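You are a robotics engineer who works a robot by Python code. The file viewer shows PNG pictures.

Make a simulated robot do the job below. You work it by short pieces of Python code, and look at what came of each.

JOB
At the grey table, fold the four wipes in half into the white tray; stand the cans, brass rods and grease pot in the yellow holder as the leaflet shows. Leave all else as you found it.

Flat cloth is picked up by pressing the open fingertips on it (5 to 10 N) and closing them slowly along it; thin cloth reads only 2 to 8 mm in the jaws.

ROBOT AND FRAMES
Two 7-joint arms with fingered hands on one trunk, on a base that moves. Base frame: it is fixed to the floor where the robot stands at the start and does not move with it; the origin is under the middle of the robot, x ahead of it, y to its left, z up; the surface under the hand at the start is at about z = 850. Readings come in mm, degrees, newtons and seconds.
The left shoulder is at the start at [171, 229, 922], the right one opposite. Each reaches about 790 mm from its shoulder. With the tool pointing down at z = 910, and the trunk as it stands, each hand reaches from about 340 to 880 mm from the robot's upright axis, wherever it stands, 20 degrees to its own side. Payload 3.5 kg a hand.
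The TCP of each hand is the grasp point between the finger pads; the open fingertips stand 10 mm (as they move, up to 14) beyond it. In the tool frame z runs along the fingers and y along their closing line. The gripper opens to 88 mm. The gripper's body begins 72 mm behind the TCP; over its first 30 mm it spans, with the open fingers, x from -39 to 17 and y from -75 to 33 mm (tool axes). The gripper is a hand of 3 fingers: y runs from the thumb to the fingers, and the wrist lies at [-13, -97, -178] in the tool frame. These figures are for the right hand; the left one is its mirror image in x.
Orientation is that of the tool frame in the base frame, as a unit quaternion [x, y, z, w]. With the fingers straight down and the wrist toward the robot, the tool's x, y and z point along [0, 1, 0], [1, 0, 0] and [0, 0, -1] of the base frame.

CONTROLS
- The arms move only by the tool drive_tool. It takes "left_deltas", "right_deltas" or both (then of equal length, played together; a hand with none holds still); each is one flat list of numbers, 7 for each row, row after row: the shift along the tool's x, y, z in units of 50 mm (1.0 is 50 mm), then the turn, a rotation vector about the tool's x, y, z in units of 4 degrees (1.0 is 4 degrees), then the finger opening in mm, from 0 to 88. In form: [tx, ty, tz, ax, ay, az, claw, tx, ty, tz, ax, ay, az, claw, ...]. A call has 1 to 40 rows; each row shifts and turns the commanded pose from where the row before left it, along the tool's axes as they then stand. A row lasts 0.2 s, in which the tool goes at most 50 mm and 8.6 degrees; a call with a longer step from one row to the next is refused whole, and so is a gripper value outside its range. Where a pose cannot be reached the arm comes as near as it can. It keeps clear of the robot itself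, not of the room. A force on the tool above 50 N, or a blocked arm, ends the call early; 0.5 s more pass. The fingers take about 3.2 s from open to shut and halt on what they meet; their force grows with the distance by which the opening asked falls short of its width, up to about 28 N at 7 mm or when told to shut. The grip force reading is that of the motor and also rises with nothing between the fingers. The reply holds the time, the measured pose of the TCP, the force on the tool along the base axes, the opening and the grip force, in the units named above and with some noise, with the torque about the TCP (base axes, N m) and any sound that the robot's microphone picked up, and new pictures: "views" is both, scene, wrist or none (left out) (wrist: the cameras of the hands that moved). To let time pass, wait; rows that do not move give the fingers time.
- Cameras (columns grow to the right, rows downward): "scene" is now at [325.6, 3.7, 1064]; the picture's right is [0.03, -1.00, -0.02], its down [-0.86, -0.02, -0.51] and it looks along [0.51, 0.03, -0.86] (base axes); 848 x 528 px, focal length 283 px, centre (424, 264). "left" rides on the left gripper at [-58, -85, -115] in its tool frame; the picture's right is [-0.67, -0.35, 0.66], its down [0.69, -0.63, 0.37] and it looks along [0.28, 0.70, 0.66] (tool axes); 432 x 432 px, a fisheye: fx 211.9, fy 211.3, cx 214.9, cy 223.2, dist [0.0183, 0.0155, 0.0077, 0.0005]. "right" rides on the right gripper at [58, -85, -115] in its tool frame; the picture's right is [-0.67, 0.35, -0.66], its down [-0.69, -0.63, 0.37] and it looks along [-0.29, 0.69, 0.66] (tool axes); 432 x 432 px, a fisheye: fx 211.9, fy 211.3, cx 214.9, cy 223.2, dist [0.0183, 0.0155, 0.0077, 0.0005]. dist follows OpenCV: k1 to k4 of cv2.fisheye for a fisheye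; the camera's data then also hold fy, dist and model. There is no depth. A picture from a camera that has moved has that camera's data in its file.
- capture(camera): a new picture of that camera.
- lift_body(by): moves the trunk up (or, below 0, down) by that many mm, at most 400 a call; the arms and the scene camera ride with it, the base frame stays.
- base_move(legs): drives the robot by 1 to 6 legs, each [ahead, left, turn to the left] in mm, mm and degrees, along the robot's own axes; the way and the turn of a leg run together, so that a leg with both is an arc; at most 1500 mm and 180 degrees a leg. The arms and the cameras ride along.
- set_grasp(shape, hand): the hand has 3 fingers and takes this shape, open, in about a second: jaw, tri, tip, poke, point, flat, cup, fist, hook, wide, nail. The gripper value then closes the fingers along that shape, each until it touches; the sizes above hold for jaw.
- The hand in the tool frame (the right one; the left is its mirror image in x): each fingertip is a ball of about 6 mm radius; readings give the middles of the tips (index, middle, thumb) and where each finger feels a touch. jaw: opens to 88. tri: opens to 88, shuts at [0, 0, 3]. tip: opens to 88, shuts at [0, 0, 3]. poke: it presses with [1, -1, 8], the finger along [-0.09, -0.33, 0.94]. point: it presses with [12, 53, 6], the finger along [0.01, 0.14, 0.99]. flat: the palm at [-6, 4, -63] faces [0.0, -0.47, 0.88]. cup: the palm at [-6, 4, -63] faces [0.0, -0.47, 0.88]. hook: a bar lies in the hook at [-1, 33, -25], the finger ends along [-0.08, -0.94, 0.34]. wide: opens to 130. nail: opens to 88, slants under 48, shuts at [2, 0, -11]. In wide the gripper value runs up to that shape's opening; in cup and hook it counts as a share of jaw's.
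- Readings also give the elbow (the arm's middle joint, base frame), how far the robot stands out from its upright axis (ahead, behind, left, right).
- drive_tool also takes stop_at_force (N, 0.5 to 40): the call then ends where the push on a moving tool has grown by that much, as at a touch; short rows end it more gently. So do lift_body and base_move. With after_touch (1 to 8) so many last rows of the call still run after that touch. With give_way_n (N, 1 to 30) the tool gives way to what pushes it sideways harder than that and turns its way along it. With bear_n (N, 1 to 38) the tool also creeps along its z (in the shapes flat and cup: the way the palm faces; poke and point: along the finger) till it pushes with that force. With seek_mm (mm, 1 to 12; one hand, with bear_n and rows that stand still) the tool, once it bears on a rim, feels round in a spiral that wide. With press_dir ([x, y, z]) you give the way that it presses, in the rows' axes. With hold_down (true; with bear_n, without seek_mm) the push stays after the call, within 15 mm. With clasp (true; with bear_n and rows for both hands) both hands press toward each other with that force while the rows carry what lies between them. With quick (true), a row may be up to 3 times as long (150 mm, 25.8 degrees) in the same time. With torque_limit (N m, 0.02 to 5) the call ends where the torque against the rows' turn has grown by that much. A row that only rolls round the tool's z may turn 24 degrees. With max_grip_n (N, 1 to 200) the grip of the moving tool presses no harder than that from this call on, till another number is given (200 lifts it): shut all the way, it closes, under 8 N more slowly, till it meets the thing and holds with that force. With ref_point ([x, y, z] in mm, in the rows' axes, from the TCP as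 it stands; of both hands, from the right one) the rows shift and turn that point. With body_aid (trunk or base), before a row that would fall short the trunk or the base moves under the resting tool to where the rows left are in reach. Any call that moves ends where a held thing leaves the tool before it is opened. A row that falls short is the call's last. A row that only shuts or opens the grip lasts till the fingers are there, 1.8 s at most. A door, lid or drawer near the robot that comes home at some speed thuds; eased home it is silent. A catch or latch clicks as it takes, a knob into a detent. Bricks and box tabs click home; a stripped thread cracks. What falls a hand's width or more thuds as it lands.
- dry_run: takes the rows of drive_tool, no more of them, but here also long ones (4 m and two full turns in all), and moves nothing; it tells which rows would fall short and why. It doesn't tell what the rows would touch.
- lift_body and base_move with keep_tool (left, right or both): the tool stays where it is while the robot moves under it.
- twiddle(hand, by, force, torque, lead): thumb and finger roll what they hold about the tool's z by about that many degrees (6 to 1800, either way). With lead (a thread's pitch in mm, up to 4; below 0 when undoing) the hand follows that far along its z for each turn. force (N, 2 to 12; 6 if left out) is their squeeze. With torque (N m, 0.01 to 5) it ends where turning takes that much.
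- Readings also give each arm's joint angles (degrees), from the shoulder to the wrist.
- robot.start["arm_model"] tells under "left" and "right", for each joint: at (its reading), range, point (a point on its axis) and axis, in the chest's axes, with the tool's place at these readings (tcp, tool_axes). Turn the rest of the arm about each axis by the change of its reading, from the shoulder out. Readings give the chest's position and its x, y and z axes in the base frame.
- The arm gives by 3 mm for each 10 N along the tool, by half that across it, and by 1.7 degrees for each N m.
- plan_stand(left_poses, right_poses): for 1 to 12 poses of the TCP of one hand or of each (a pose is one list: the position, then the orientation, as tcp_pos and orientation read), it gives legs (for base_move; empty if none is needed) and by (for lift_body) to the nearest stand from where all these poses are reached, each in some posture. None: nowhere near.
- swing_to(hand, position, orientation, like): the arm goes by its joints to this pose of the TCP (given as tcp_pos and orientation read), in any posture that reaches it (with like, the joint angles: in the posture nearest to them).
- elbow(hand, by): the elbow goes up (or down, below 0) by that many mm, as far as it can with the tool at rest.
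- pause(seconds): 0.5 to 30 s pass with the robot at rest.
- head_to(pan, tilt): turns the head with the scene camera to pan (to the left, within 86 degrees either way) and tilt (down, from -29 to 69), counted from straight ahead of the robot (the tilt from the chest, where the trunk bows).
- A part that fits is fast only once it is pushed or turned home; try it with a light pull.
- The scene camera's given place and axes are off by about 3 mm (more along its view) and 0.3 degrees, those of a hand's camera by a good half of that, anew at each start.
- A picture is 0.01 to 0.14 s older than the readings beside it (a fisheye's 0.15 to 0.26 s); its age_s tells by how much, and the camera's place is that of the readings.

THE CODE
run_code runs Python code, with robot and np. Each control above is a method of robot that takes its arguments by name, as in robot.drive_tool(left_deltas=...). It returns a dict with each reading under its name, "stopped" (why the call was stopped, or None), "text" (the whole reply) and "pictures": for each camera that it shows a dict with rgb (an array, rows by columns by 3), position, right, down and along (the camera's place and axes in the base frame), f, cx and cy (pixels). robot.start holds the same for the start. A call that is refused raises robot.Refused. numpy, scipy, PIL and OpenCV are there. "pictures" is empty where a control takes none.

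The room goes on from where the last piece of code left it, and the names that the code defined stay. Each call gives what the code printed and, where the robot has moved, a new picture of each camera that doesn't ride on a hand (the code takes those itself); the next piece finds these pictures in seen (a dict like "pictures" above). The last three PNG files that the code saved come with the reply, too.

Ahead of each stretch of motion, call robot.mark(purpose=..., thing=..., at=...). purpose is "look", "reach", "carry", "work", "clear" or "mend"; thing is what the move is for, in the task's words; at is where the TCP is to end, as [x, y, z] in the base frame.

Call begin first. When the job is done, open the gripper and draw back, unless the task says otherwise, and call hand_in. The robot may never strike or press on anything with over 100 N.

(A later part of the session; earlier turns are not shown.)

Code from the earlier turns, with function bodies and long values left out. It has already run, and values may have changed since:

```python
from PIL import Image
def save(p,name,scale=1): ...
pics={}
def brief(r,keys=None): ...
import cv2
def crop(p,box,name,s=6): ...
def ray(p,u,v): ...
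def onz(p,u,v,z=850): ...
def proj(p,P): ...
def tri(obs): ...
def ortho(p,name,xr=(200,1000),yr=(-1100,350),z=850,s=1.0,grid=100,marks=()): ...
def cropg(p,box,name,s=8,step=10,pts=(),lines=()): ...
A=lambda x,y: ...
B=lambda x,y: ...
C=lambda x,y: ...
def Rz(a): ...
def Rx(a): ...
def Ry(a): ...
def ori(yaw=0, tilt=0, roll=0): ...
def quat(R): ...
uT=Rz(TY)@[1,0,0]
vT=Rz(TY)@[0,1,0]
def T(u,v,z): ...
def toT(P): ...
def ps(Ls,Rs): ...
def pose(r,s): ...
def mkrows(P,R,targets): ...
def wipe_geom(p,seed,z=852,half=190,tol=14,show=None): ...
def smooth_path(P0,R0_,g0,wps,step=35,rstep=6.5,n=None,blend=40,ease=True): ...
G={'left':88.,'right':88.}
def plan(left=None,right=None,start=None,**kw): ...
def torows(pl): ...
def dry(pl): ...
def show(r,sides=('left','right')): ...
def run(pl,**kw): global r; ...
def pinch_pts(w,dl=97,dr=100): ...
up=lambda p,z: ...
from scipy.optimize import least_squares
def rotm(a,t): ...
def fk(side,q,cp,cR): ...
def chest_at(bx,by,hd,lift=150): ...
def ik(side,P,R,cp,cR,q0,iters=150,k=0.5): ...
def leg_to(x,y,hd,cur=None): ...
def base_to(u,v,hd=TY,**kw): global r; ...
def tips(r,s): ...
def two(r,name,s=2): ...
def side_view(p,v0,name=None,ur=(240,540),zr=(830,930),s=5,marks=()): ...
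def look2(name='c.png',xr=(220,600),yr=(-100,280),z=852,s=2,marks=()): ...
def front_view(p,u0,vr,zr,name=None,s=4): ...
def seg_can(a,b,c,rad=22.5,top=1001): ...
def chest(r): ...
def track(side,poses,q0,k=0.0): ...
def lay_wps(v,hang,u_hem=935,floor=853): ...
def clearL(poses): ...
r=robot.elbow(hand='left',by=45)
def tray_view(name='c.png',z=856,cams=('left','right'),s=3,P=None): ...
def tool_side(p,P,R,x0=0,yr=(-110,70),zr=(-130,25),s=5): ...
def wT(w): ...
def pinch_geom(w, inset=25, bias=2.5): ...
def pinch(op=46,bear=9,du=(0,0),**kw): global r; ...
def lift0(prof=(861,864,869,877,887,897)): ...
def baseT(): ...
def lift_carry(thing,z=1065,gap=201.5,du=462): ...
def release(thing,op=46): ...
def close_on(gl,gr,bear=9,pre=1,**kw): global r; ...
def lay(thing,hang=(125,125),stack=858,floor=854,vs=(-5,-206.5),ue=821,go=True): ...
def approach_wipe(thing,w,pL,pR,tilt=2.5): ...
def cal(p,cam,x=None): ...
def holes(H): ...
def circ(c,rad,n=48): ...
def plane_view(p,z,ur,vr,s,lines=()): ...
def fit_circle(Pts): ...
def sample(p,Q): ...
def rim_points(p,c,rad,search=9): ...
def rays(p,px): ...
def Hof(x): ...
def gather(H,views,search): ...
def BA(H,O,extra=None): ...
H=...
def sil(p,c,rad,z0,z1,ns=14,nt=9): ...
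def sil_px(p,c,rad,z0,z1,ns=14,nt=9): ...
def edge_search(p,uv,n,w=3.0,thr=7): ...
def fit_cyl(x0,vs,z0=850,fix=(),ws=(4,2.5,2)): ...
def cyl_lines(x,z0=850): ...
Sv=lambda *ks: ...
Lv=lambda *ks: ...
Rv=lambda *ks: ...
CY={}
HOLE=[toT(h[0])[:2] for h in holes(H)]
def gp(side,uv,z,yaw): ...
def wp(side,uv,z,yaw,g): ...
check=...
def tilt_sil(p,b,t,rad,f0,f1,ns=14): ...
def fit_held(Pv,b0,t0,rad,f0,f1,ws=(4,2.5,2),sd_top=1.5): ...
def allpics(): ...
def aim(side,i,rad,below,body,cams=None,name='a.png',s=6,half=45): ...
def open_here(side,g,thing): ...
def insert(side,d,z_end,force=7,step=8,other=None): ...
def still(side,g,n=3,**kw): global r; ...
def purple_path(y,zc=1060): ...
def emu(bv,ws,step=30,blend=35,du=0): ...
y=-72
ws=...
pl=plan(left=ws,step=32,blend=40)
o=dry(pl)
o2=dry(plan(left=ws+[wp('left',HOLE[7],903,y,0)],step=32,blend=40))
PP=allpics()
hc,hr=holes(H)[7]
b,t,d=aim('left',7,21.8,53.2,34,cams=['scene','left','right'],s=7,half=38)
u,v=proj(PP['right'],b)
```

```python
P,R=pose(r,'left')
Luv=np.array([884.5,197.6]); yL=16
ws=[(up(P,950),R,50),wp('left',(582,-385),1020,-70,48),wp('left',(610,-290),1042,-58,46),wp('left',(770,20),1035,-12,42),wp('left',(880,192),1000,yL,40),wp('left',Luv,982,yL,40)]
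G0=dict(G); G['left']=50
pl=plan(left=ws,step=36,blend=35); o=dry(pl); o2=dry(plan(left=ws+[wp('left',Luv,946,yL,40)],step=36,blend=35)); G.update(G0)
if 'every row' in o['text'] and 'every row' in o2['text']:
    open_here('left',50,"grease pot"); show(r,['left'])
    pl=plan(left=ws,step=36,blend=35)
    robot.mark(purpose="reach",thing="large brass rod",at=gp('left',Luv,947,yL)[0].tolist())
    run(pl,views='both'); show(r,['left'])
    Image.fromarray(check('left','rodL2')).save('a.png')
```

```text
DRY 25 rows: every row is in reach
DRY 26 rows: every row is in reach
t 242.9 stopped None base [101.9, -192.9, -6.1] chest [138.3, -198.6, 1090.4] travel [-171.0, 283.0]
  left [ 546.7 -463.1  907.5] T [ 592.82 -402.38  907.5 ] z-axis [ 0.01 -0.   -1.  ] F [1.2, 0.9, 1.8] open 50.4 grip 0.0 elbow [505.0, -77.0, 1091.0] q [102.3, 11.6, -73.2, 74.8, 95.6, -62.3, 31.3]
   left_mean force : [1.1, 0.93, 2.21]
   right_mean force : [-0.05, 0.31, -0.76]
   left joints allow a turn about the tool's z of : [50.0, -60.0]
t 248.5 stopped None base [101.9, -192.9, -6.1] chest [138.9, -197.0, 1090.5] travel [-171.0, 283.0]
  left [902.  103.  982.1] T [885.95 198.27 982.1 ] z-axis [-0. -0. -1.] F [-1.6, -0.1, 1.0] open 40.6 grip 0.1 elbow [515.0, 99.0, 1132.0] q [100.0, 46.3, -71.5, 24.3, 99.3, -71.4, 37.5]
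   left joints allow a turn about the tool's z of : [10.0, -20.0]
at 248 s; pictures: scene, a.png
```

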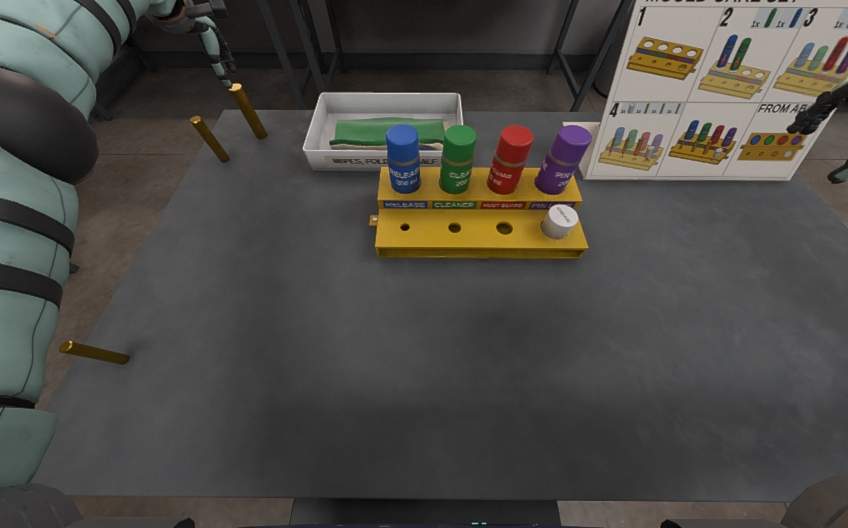

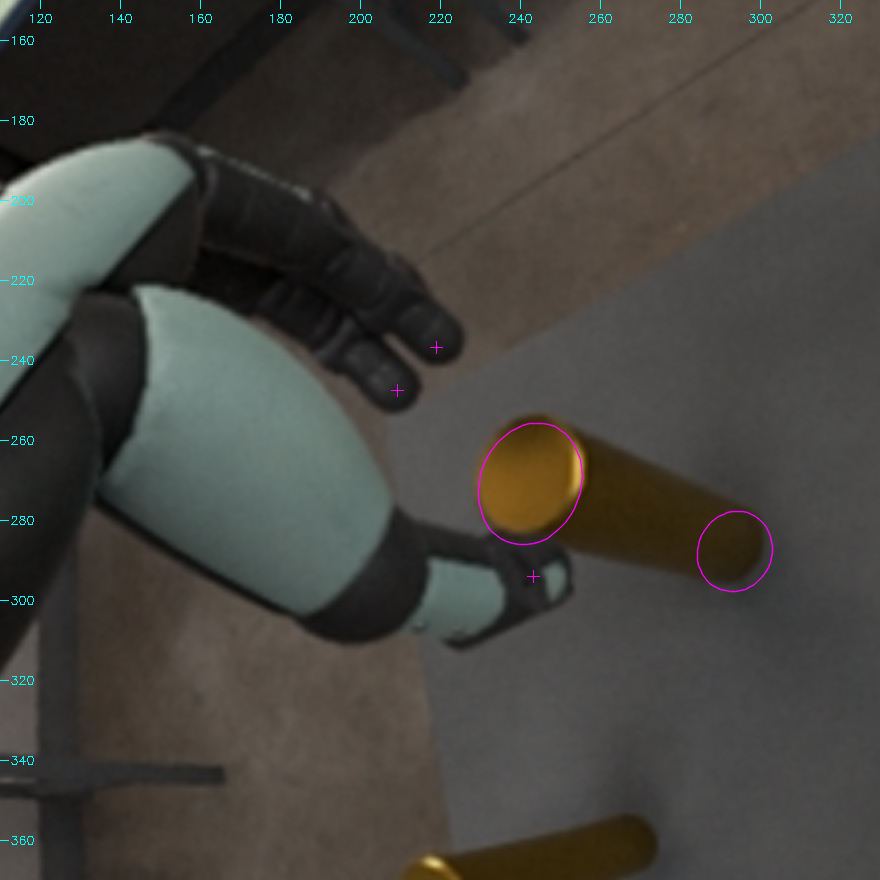

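```python
pics['LS']=r['pictures']['scene']; pics['LL']=r['pictures']['left']
for vs in([('scene','LS'),('left','LL'),('left','potL')],[('left','LL'),('left','potL')]):
    for k in('rodL','rodM'):
        x,f_,n_=fit_cyl(CY[k+'2'],vs); print(k,x,round(f_,2),n_)
x0=np.array([884.5,197.6,12.0,960.0])
x,f_,n_=fit_cyl(x0,[('left','LL'),('left','potL')],fix=(2,3)); print(x,f_)
x1,f_,n_=fit_cyl(x0,[('left','LL')],fix=(2,3)); print(x1,f_)
ims=[]
for c,k in [('scene','LS'),('left','LL'),('left','potL')]:
    p=cal(pics[k],c); u,v=proj(p,T(x[0],x[1],(850+x[3])/2)); hf=60 if c=='left' else 40
    ims.append(cropg(p,(int(u)-hf,int(v)-hf,int(u)+hf,int(v)+hf),None,240//hf,0,lines=cyl_lines(x)))
Image.fromarray(np.hstack(ims)).save('a.png')
```

```text
rodL [886.57 198.24  12.57 961.04] 0.83 100
rodM [805.56 255.42   9.72 944.9 ] 0.96 104
rodL [886.56 198.16  12.61 961.05] 0.95 65
rodM [805.56 255.43   9.75 944.83] 0.97 74
[887.14 198.65  12.65 960.  ] 0.7794117647058824
[883.9 195.   12.  960. ] 1.0
at 248 s; pictures: a.png
```

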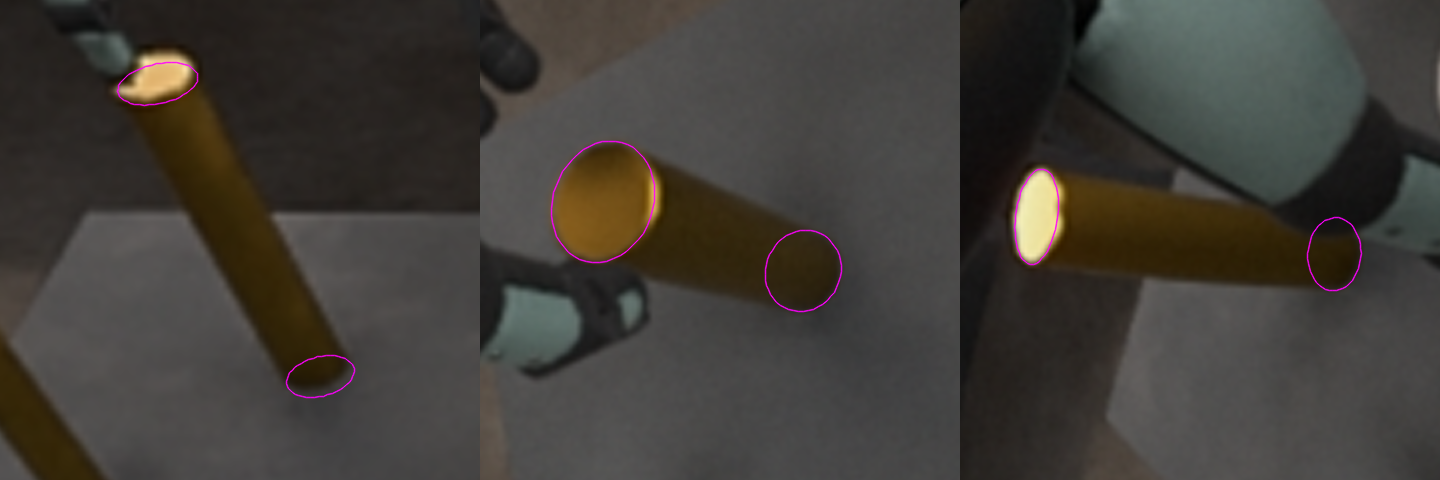

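```python
CY['rodL2']=np.array([886.6,198.2,12.5,960.5]); CY['rodM2']=np.array([805.55,255.4,9.7,945.])
Luv=CY['rodL2'][:2]+np.array([0.3,0.1])
pl=plan(left=[wp('left',Luv,968,yL,38),wp('left',Luv,946,yL,34)],step=14,blend=6); o=dry(pl)
if 'every row' in o['text']:
    run(pl); show(r,['left'])
    still('left',0,3,max_grip_n=25,views='both'); show(r,['left']); print(r['left_fingertips'])
    Image.fromarray(check('left','rodL2')).save('a.png')
```

```text
DRY 5 rows: every row is in reach
t 249.9 stopped None base [101.9, -192.9, -6.1] chest [139.0, -197.0, 1090.5] travel [-171.0, 283.0]
  left [902.8 102.1 946.5] T [886.84 197.46 946.5 ] z-axis [-0. -0. -1.] F [-1.5, 1.7, 1.8] open 34.8 grip 0.1 elbow [515.0, 106.0, 1114.0] q [96.2, 46.6, -71.7, 27.4, 97.1, -67.4, 39.0]
   left joints allow a turn about the tool's z of : [10.0, -20.0]
t 252.0 stopped None base [101.9, -192.9, -6.1] chest [139.1, -197.1, 1090.5] travel [-171.0, 283.0]
  left [902.9 101.9 946.4] T [886.96 197.27 946.4 ] z-axis [-0.  0. -1.] F [-1.7, 1.3, 1.7] open 18.2 grip 17.6 elbow [515.0, 106.0, 1114.0] q [96.2, 46.6, -71.7, 27.4, 97.1, -67.5, 39.0]
   left_mean force : [-1.45, 1.35, 1.82]
   left_touch : [[-4.2, 9.7, 2.7], [6.7, 11.1, 3.3], [0.0, -13.7, 1.7]]
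   right_mean force : [0.29, 0.57, -0.73]
   left joints allow a turn about the tool's z of : [10.0, -20.0]
[[-6.2, 13.0, 4.0], [8.9, 13.4, 2.9], [-1.2, -17.2, 1.7]]
at 252 s; pictures: scene, a.png
```

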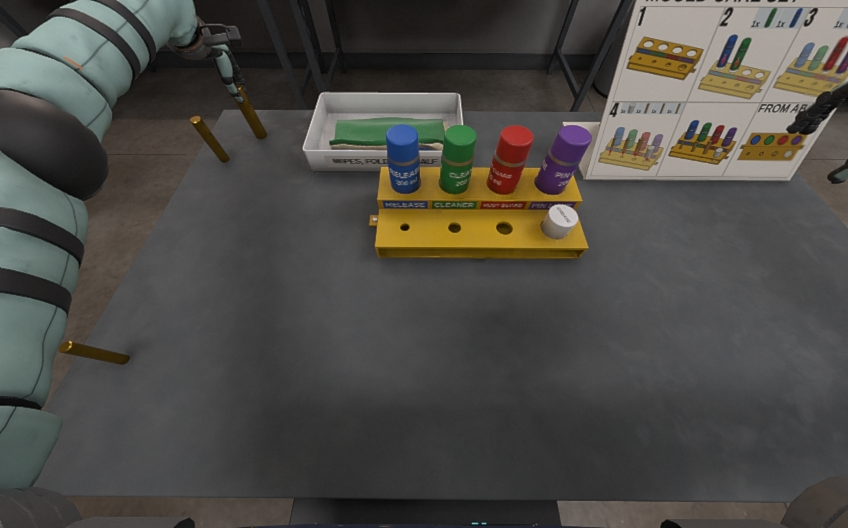

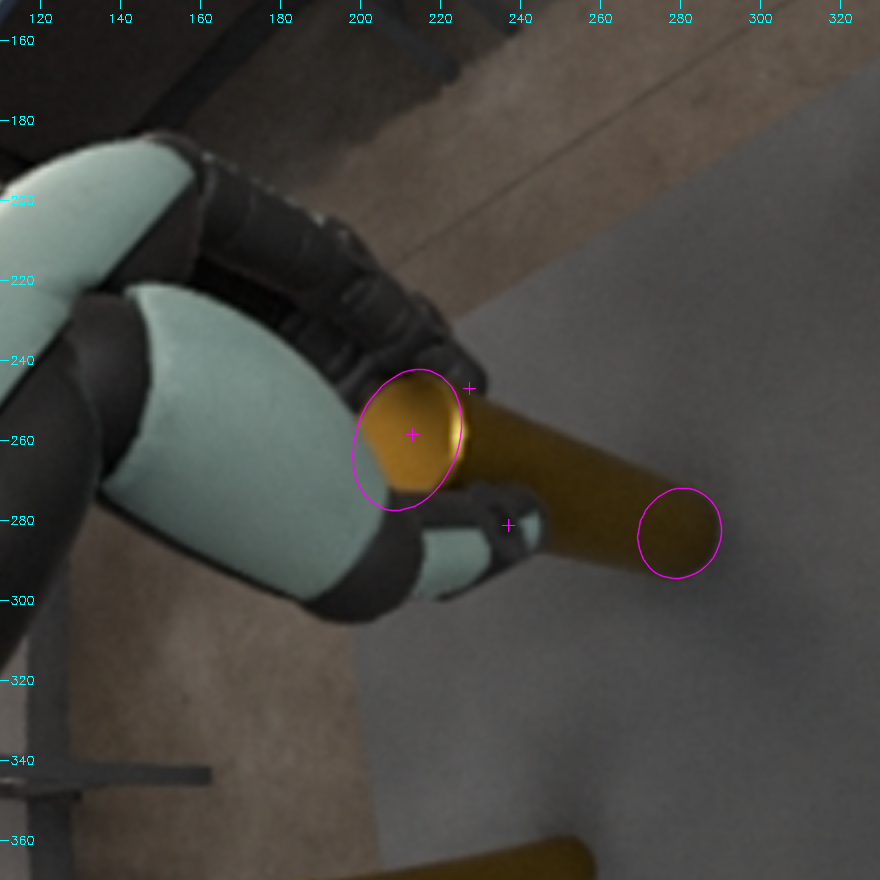

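```python
P,R=pose(r,'left'); belowL=P[2]-850; print(belowL)
y=-72
ws=[(up(P,962),R,0),wp('left',(872,188),1000,14,0),wp('left',(760,118),1012,-14,0),wp('left',(630,30),1012,-48,0),wp('left',(572,-90),1008,-68,0),wp('left',(576,-270),1002,y,0),wp('left',HOLE[6],995,y,0),wp('left',HOLE[6],990,y,0)]
pl=plan(left=ws,step=28,blend=35); o=dry(pl)
o2=dry(plan(left=ws+[wp('left',HOLE[6],946,y,0)],step=28,blend=35))
if 'every row' in o['text'] and 'every row' in o2['text']:
    robot.mark(purpose="carry",thing="large brass rod",at=gp('left',HOLE[6],951,y)[0].tolist())
    run(pl,views='both'); show(r,['left'])
    b,t,d=aim('left',6,12.5,belowL,78,s=9,half=30)
```

```text
96.39999999999998
DRY 28 rows: every row is in reach
DRY 30 rows: every row is in reach
t 257.9 stopped None base [101.9, -192.9, -6.1] chest [138.7, -198.2, 1091.1] travel [-171.0, 283.0]
  left [ 557.3 -378.8  987.1] T [ 594.4  -317.43  987.1 ] z-axis [ 0.    0.01 -1.  ] F [1.4, 0.3, -3.1] open 15.1 grip 25.0 elbow [520.0, 5.0, 1150.0] q [107.7, 30.0, -71.5, 91.2, 107.8, -67.0, 33.0]
   left_touch : [[-3.5, 9.2, 3.2], [10.2, 11.0, 2.9], [1.4, -12.5, 2.1]]
   left joints allow a turn about the tool's z of : [80.0, -90.0]
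foot [ 587.08 -308.69  890.7 ] top [ 595.15 -313.11  987.1 ] r 12.09 inliers 0.61 54 | hole [ 596.13 -315.83  888.42] | hole - foot [ 9.05 -7.14]
   scene foot [ 588.27 -308.91] 0.75 rim seen at (array([ 597.45, -315.68]), np.float64(14.7), 28)
   left foot [ 589.52 -310.6 ] 0.75 rim seen at (array([ 595.11, -314.83]), np.float64(14.2), 24)
at 258 s; pictures: scene, a.png
```

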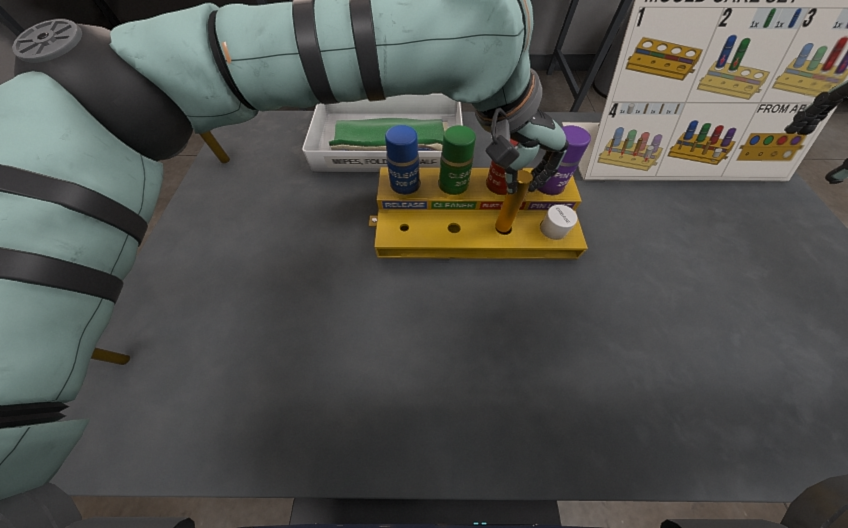

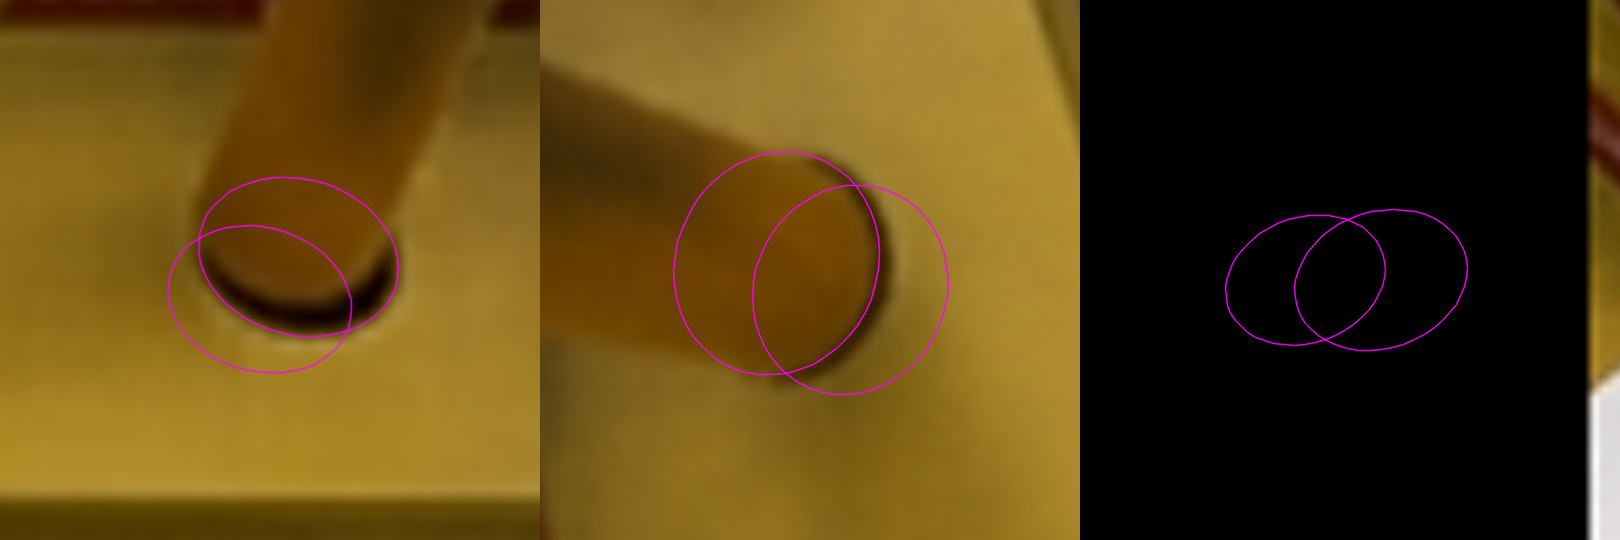

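```python
PP=allpics()
hc,hr=holes(H)[6]
ims=[]
for c in('scene','left'):
    u,v=proj(PP[c],hc); hf=16 if c=='scene' else 24; s=800//(2*hf)
    ims.append(cv2.resize(cropg(PP[c],(int(u)-hf,int(v)-hf,int(u)+hf,int(v)+hf),None,s,4),(800,800)))
Image.fromarray(np.hstack(ims)).save('a.png')
cropg(PP['left'],(150,190,330,330),'b.png',6,10);
```

```text
at 258 s; pictures: a.png, b.png
```

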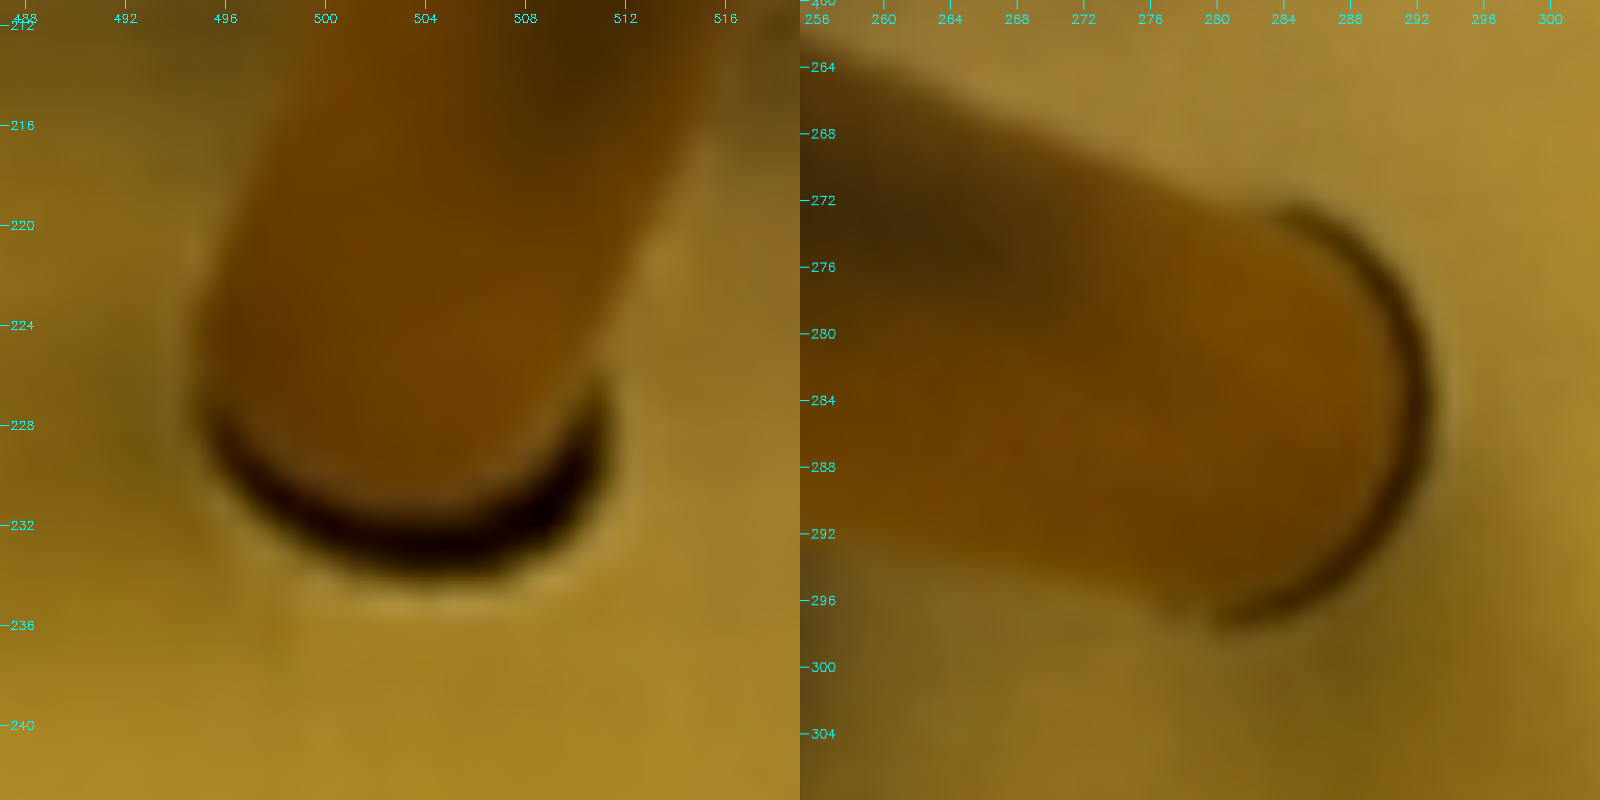

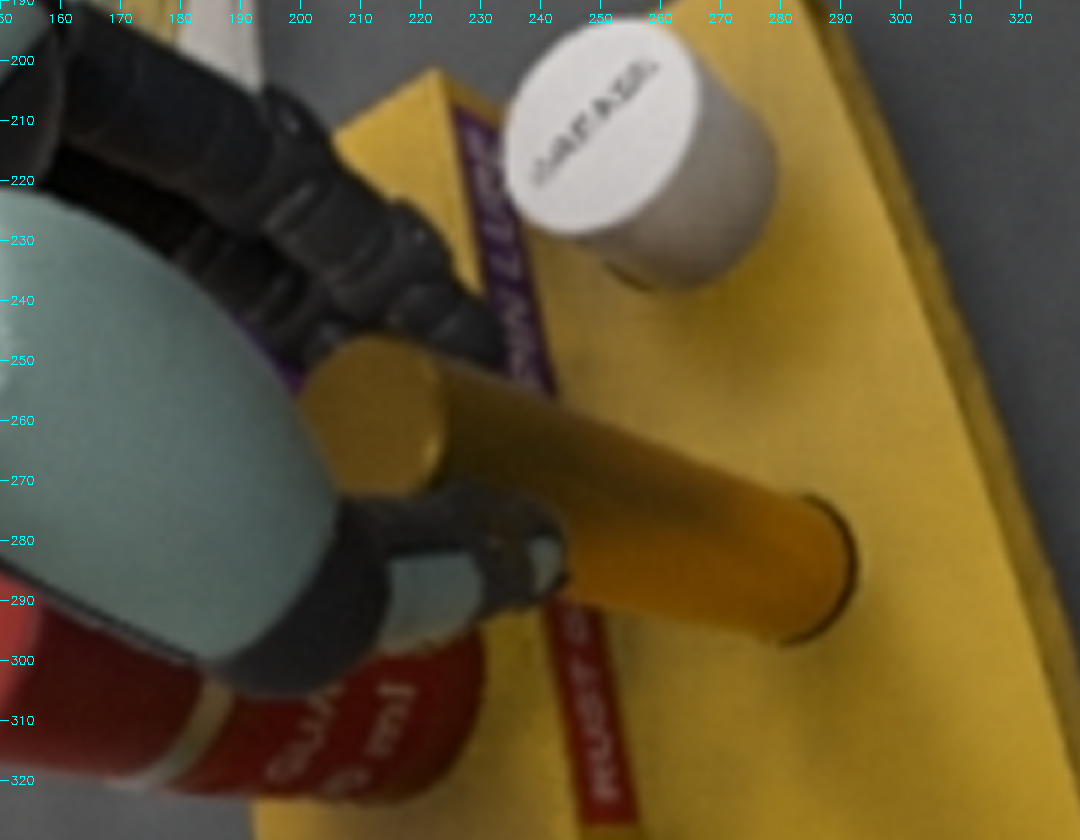

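```python
def ray(p,uv):
    uv=np.atleast_2d(np.array(uv,float))
    if p.get('model')=='fisheye':
        K=np.array([[p['f'],0,p['cx']],[0,p['fy'],p['cy']],[0,0,1.]])
        xy=cv2.fisheye.undistortPoints(uv[None].copy(),K,np.array(p['dist'],float))[0]
    else: xy=(uv-[p['cx'],p['cy']])/p['f']
    return xy[:,:1]*np.array(p['right'])+xy[:,1:]*np.array(p['down'])+np.array(p['along'])
def onz(p,uv,z):
    D=ray(p,uv); o=np.array(p['position']); Q=o+D*((z-o[2])/D[:,2])[:,None]; return np.array([toT(q)[:2] for q in Q])
def fitc(Q,rad,c0):
    s=least_squares(lambda c:np.linalg.norm(Q-c,axis=1)-rad,c0); return s.x,np.round(np.std(s.fun),2)
footL=[(283,273.8),(286.5,275.5),(289,278.3),(290.5,282),(290.7,286),(289.6,290),(287.5,293.3),(284,295.8),(280,296.6)]
rimL=[(284.5,272.2),(288,274),(291,277.3),(292.8,282),(293,286),(292,290),(289.5,294),(286,296.8),(281,298)]
footS=[(495.2,225),(496.3,227.6),(498.5,229.8),(501,231),(504,231.3),(507,230.5),(509,228.5),(510.3,226)]
rimS=[(495,228),(497,231.3),(500,233.2),(504,234.1),(508,233.5),(510.6,231.3),(511.6,228)]
for c,ft,rm in(('left',footL,rimL),('scene',footS,rimS)):
    h=fitc(onz(PP[c],rm,888.4),14.0,HOLE[6])
    for zf in(892.7,893.7,895):
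        f=fitc(onz(PP[c],ft,zf),12.2,HOLE[6]); print(c,zf,'foot',f,'rim',h,'d',h[0]-f[0])
```

```text
left 892.7 foot (array([ 594.36, -313.29]), np.float64(0.19)) rim (array([ 594.96, -314.22]), np.float64(0.25)) d [ 0.6  -0.93]
left 893.7 foot (array([ 594.04, -313.04]), np.float64(0.18)) rim (array([ 594.96, -314.22]), np.float64(0.25)) d [ 0.92 -1.18]
left 895 foot (array([ 593.62, -312.72]), np.float64(0.16)) rim (array([ 594.96, -314.22]), np.float64(0.25)) d [ 1.34 -1.5 ]
scene 892.7 foot (array([ 597.82, -313.89]), np.float64(0.31)) rim (array([ 596.79, -315.8 ]), np.float64(0.13)) d [-1.03 -1.91]
scene 893.7 foot (array([ 597.09, -313.54]), np.float64(0.31)) rim (array([ 596.79, -315.8 ]), np.float64(0.13)) d [-0.3  -2.26]
scene 895 foot (array([ 596.14, -313.09]), np.float64(0.3)) rim (array([ 596.79, -315.8 ]), np.float64(0.13)) d [ 0.65 -2.71]
at 258 s; pictures: none, as the robot has not moved
```

```python
insert('left',(0.7,-1.6),944,force=7,step=8)
```

```text
t 259.3 stopped stopped in row 4 (left hand): the held thing left the tool; the commanded pose is now the measured one base [101.9, -192.9, -6.1] chest [138.4, -198.1, 1091.2] travel [-172.0, 283.0]
  left [ 558.2 -380.6  966.2] T [ 595.48 -319.13  966.2 ] z-axis [ 0.    0.01 -1.  ] F [-1.0, 1.4, 0.8] open 4.1 grip 0.1 elbow [522.0, 4.0, 1137.0] q [105.7, 29.1, -72.6, 91.3, 104.7, -65.2, 33.0]
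  right [ 499.2 -668.5 1069.8] T [ 567.41 -611.67 1069.8 ] z-axis [-0. -0. -1.] F [-0.3, 0.0, -1.1] open 66.7 grip 0.1 elbow [128.0, -722.0, 1186.0] q [120.9, 118.9, -90.4, 119.4, -114.7, 84.4, -167.1]
   left joints allow a turn about the tool's z of : [80.0, -90.0]
   stopped in row 4 (left hand) : the held thing left the tool; the commanded pose is now the measured one
at 259 s; pictures: scene
```

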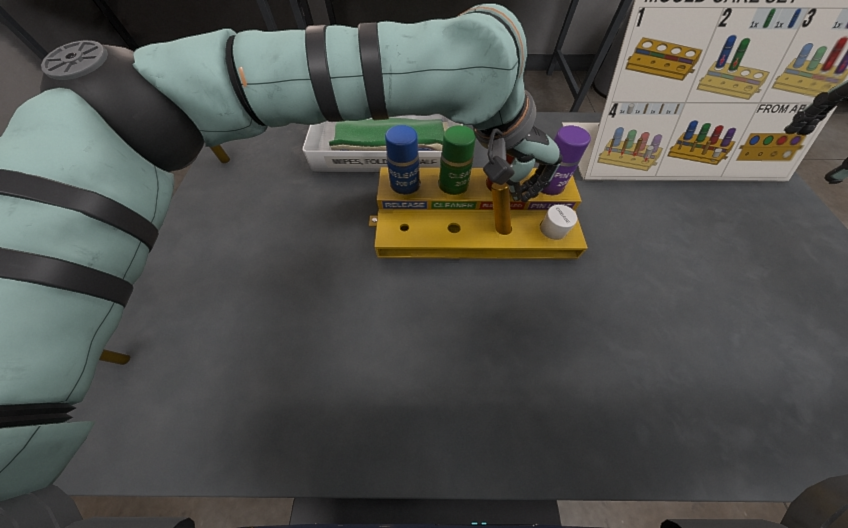

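```python
print(r['text'])
PP=allpics()
a=cropg(PP['scene'],(465,130,585,260),None,7,10,pts=tips(r,'left'))
b_=cropg(PP['left'],(150,200,330,350),None,6,10,pts=tips(r,'left'))
Image.fromarray(a).save('a.png'); Image.fromarray(b_).save('b.png')
Image.fromarray(PP['right']['rgb']).resize((1080,1080),Image.LANCZOS).save('c.png')
```

```text
clock: 259.3
left_tcp_pos: [558.2, -380.6, 966.2]
left_orientation: [0.995, 0.103, 0.001, -0.003]
left_contact_force: [-1.0, 1.4, 0.8]
left_torque: [-0.01, -0.05, 0.11]
left_opening: 4.1
left_finger_force: 0.1
left_shape: jaw
left_fingertips: [[-5.9, 5.7, 2.0], [8.4, 3.8, 2.0], [-0.1, -5.0, 1.2]]
left_joint angles: [105.7, 29.1, -72.6, 91.3, 104.7, -65.2, 33.0]
left_elbow: [522.0, 4.0, 1137.0]
right_tcp_pos: [499.2, -668.5, 1069.8]
right_orientation: [0.798, 0.603, -0.002, 0.0]
right_contact_force: [-0.3, 0.0, -1.1]
right_torque: [0.01, -0.06, -0.22]
right_opening: 66.7
right_finger_force: 0.1
right_shape: jaw
right_fingertips: [[5.1, 38.2, 4.1], [-9.2, 39.1, 2.4], [0.4, -39.8, 3.5]]
right_joint angles: [120.9, 118.9, -90.4, 119.4, -114.7, 84.4, -167.1]
right_elbow: [128.0, -722.0, 1186.0]
left joints allow a turn about the tool's z of: [80.0, -90.0]
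trunk travel left (down, up): [-172.0, 283.0]
robot x, y, heading: [101.9, -192.9, -6.1]
stands out: [510.0, 260.0, 310.0, 600.0]
chest position: [138.4, -198.1, 1091.2]
chest axes: [[0.9715, -0.1037, -0.2131], [0.1065, 0.9943, 0.0017], [0.2117, -0.0243, 0.977]]
head pan, tilt: [0.0, 47.9]
stopped in row 4 (left hand): the held thing left the tool; the commanded pose is now the measured one
at 259 s; pictures: a.png, b.png, c.png
```

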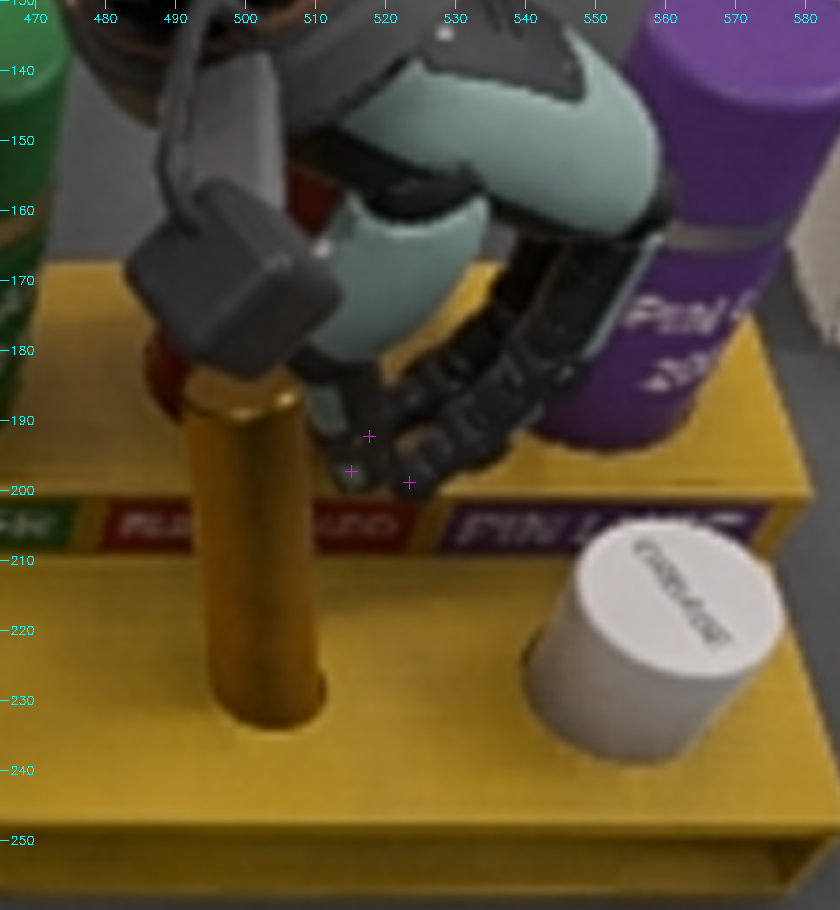

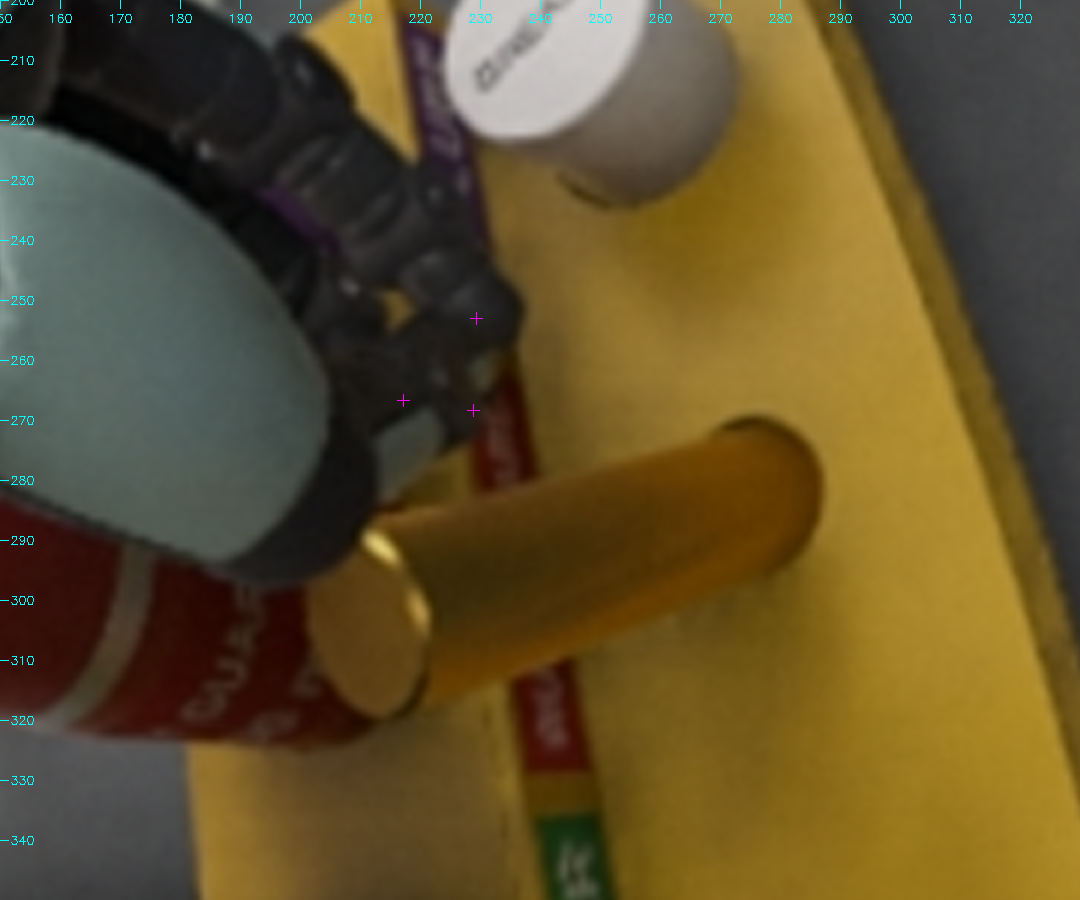

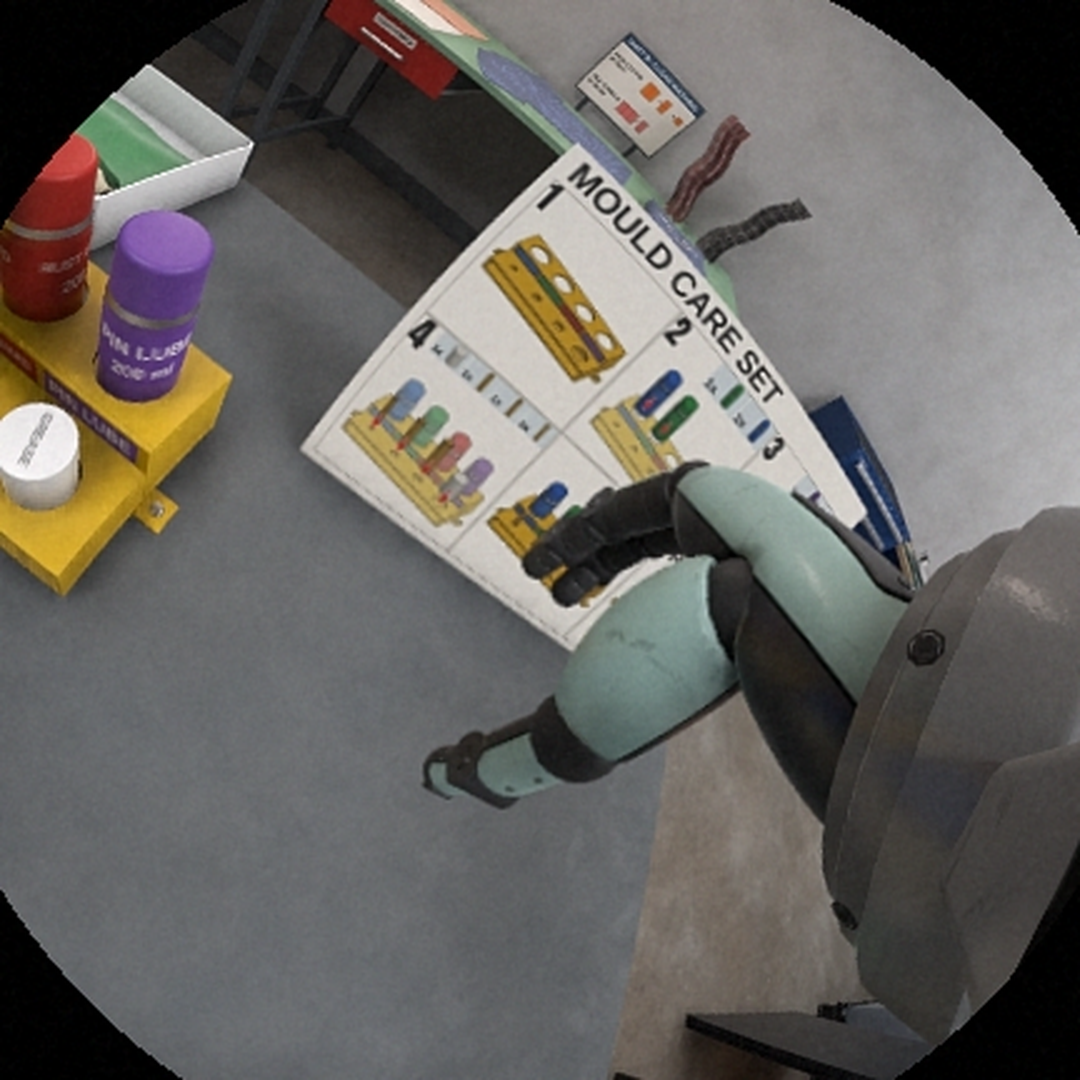

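```python
def tri(views):
    A=np.zeros((3,3)); b=np.zeros(3)
    for p,uv in views:
        d=ray(p,uv)[0]; d/=np.linalg.norm(d); M=np.eye(3)-np.outer(d,d); A+=M; b+=M@np.array(p['position'])
    return np.linalg.solve(A,b)
top=tri([(PP['left'],(211,304)),(PP['scene'],(499.8,184.5))]); print('top',toT(top),[proj(PP[c],top) for c in('left','scene')])
hc,hr=holes(H)[6]
def ring(c,ax,rad,n=48):
    ax=ax/np.linalg.norm(ax); e1=np.cross(ax,[1,0,0.]); e1/=np.linalg.norm(e1); e2=np.cross(ax,e1); a=np.linspace(0,2*np.pi,n)
    return c+rad*(np.cos(a)[:,None]*e1+np.sin(a)[:,None]*e2)
def fit_tilt(Pv,b0,t0,rad,f0,f1,ws=(4,2.5,2),sd=(3,6)):
    x=np.zeros(4); bt=lambda y:(b0+y[0]*uT+y[1]*vT,t0+y[2]*uT+y[3]*vT)
    for w_ in ws:
        M=[]
        for p in Pv:
            uv,n=tilt_sil(p,*bt(x),rad,f0,f1); m,ok=edge_search(p,uv,n,w_); M.append((m,n,ok))
        def res(y):
            out=[(((tilt_sil(p,*bt(y),rad,f0,f1)[0]-m)*n).sum(1))[ok]/0.35 for p,(m,n,ok) in zip(Pv,M)]
            return np.concatenate(out+[y[:2]/sd[0],y[2:]/sd[1]])
        s=least_squares(res,x,loss='cauchy'); x=s.x
    return bt(x),np.mean(np.abs(s.fun)<1.5)
(b,t),f_=fit_tilt([PP['scene'],PP['left']],hc,top,12.3,6,65)
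ax=(t-b)/np.linalg.norm(t-b); print('plate',toT(b),'top',toT(t),f_,'lean',np.degrees(np.arccos(ax[2])),'axis T',toT(ax),'above plate',np.linalg.norm(t-b),'foot',toT(t-ax*110))
L=[ring(t,ax,12.3),ring(b,ax,12.3)]
a=cropg(PP['scene'],(470,160,540,245),None,10,10,lines=L)
b_=cropg(PP['left'],(180,230,300,340),None,8,10,lines=L)
Image.fromarray(np.hstack([a,b_[:850]])).save('a.png')
```

```text
top [ 588.01 -283.67  996.18] [array([211.01, 303.91]), array([499.77, 184.49])]
plate [ 598.68 -314.63  888.42] top [ 613.05 -284.55  996.18] 0.6140350877192983 lean 17.184949589229912 axis T [0.13 0.27 0.96] above plate 112.79755234038939 foot [ 599.04 -313.88  891.09]
at 259 s; pictures: a.png
```

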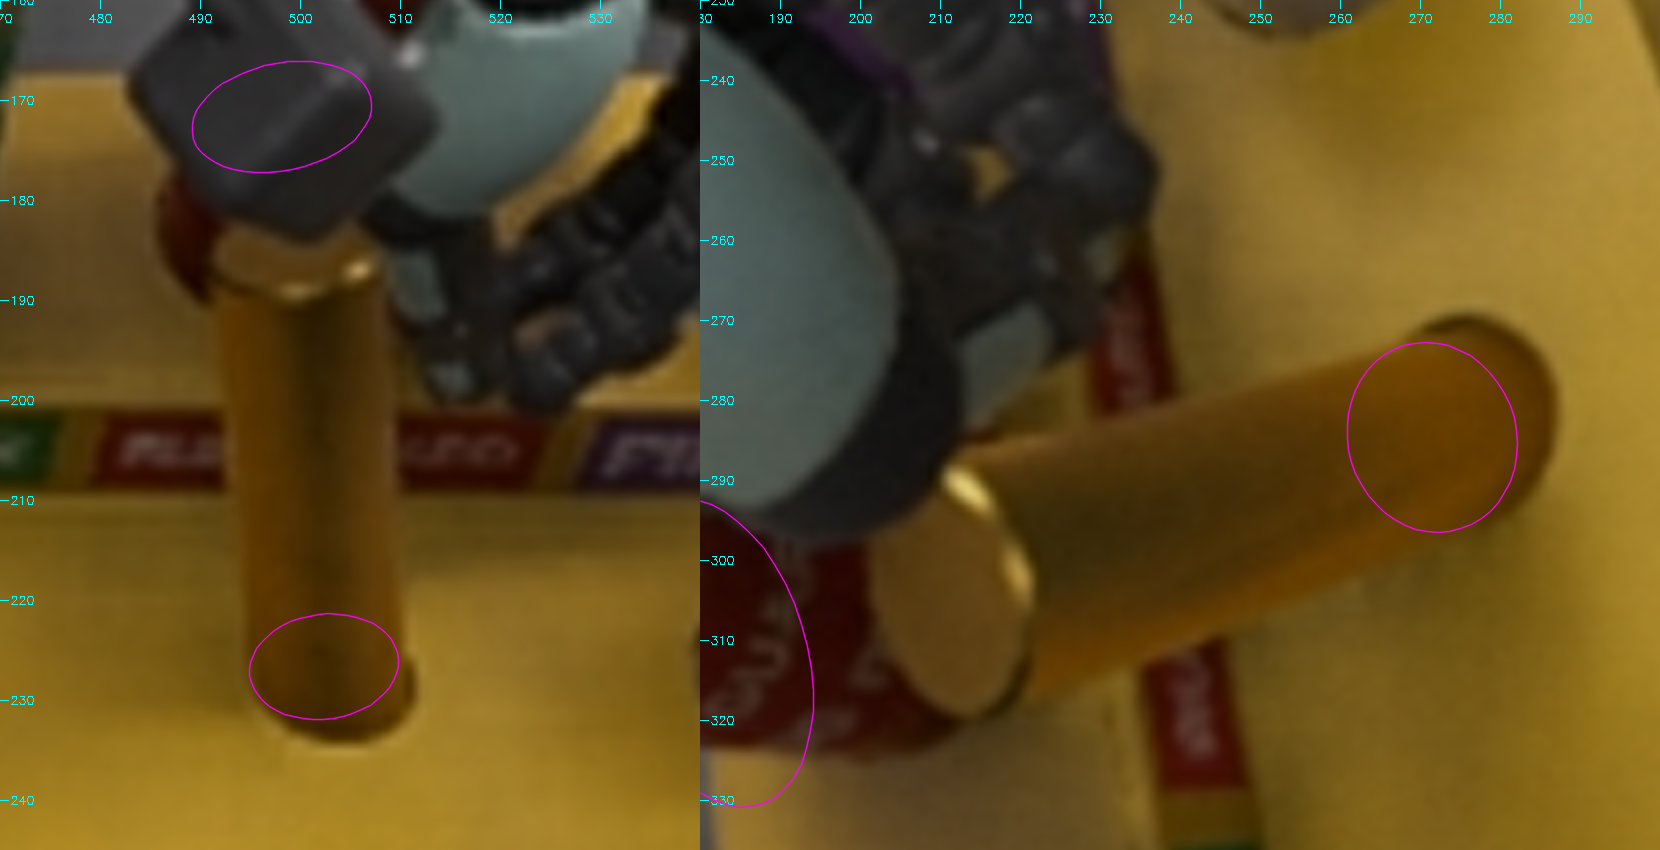

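```python
def lean_geom(x,L=110):
    # x: plate-level centre (u,v), top centre (u,v,z)
    b=T(x[0],x[1],888.4); t=T(x[2],x[3],x[4]); ax=(t-b)/np.linalg.norm(t-b); return b,t,ax
def fit_lean(Pv,x0,rad=12.1,tops=(),ws=(3,2.5,2),f0=6,f1=66):
    x=np.array(x0,float)
    for w_ in ws:
        M=[]; b,t,ax=lean_geom(x)
        for p in Pv:
            uv,n=tilt_sil(p,b,t,rad,f0,f1); m,ok=edge_search(p,uv,n,w_); M.append((m,n,ok))
        def res(y):
            b,t,ax=lean_geom(y)
            out=[(((tilt_sil(p,b,t,rad,f0,f1)[0]-m)*n).sum(1))[ok]/0.35 for p,(m,n,ok) in zip(Pv,M)]
            out+=[(proj(p,t)-np.array(uv))/0.25 for p,uv in tops]
            return np.concatenate(out+[(y[:2]-HOLE[6])/0.7])
        s=least_squares(res,x,loss='cauchy'); x=s.x
    return x,np.mean(np.abs(s.fun)<1.5)
x,f_=fit_lean([PP['scene'],PP['left']],[596,-315.5,613,-293,968],tops=[(PP['left'],(211,304)),(PP['scene'],(499.8,184.5))])
b,t,ax=lean_geom(x); a_=toT(ax); lean=np.degrees(np.arccos(ax[2])); print(x,f_,'lean',lean,'dir',np.degrees(np.arctan2(a_[1],a_[0])),'foot',toT(t-ax*110),'low edge z',(t-ax*110)[2]-11*np.sin(np.radians(lean)))
L=[ring(t,ax,12.1),ring(b,ax,12.1)]
a=cropg(PP['scene'],(470,160,540,245),None,10,10,lines=L)
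b_=cropg(PP['left'],(180,230,300,340),None,8,10,lines=L)
Image.fromarray(np.hstack([a,b_[:850]])).save('a.png'); XL=x; pics['leanL']=r['pictures']['left']; pics['leanS']=r['pictures']['scene']
```

```text
[ 596.32 -314.68  608.43 -291.03  972.54] 0.5964912280701754 lean 17.528026341966406 dir 62.871950673749936 foot [ 593.33 -320.51  867.64] low edge z 864.3299389973392
at 259 s; pictures: a.png
```

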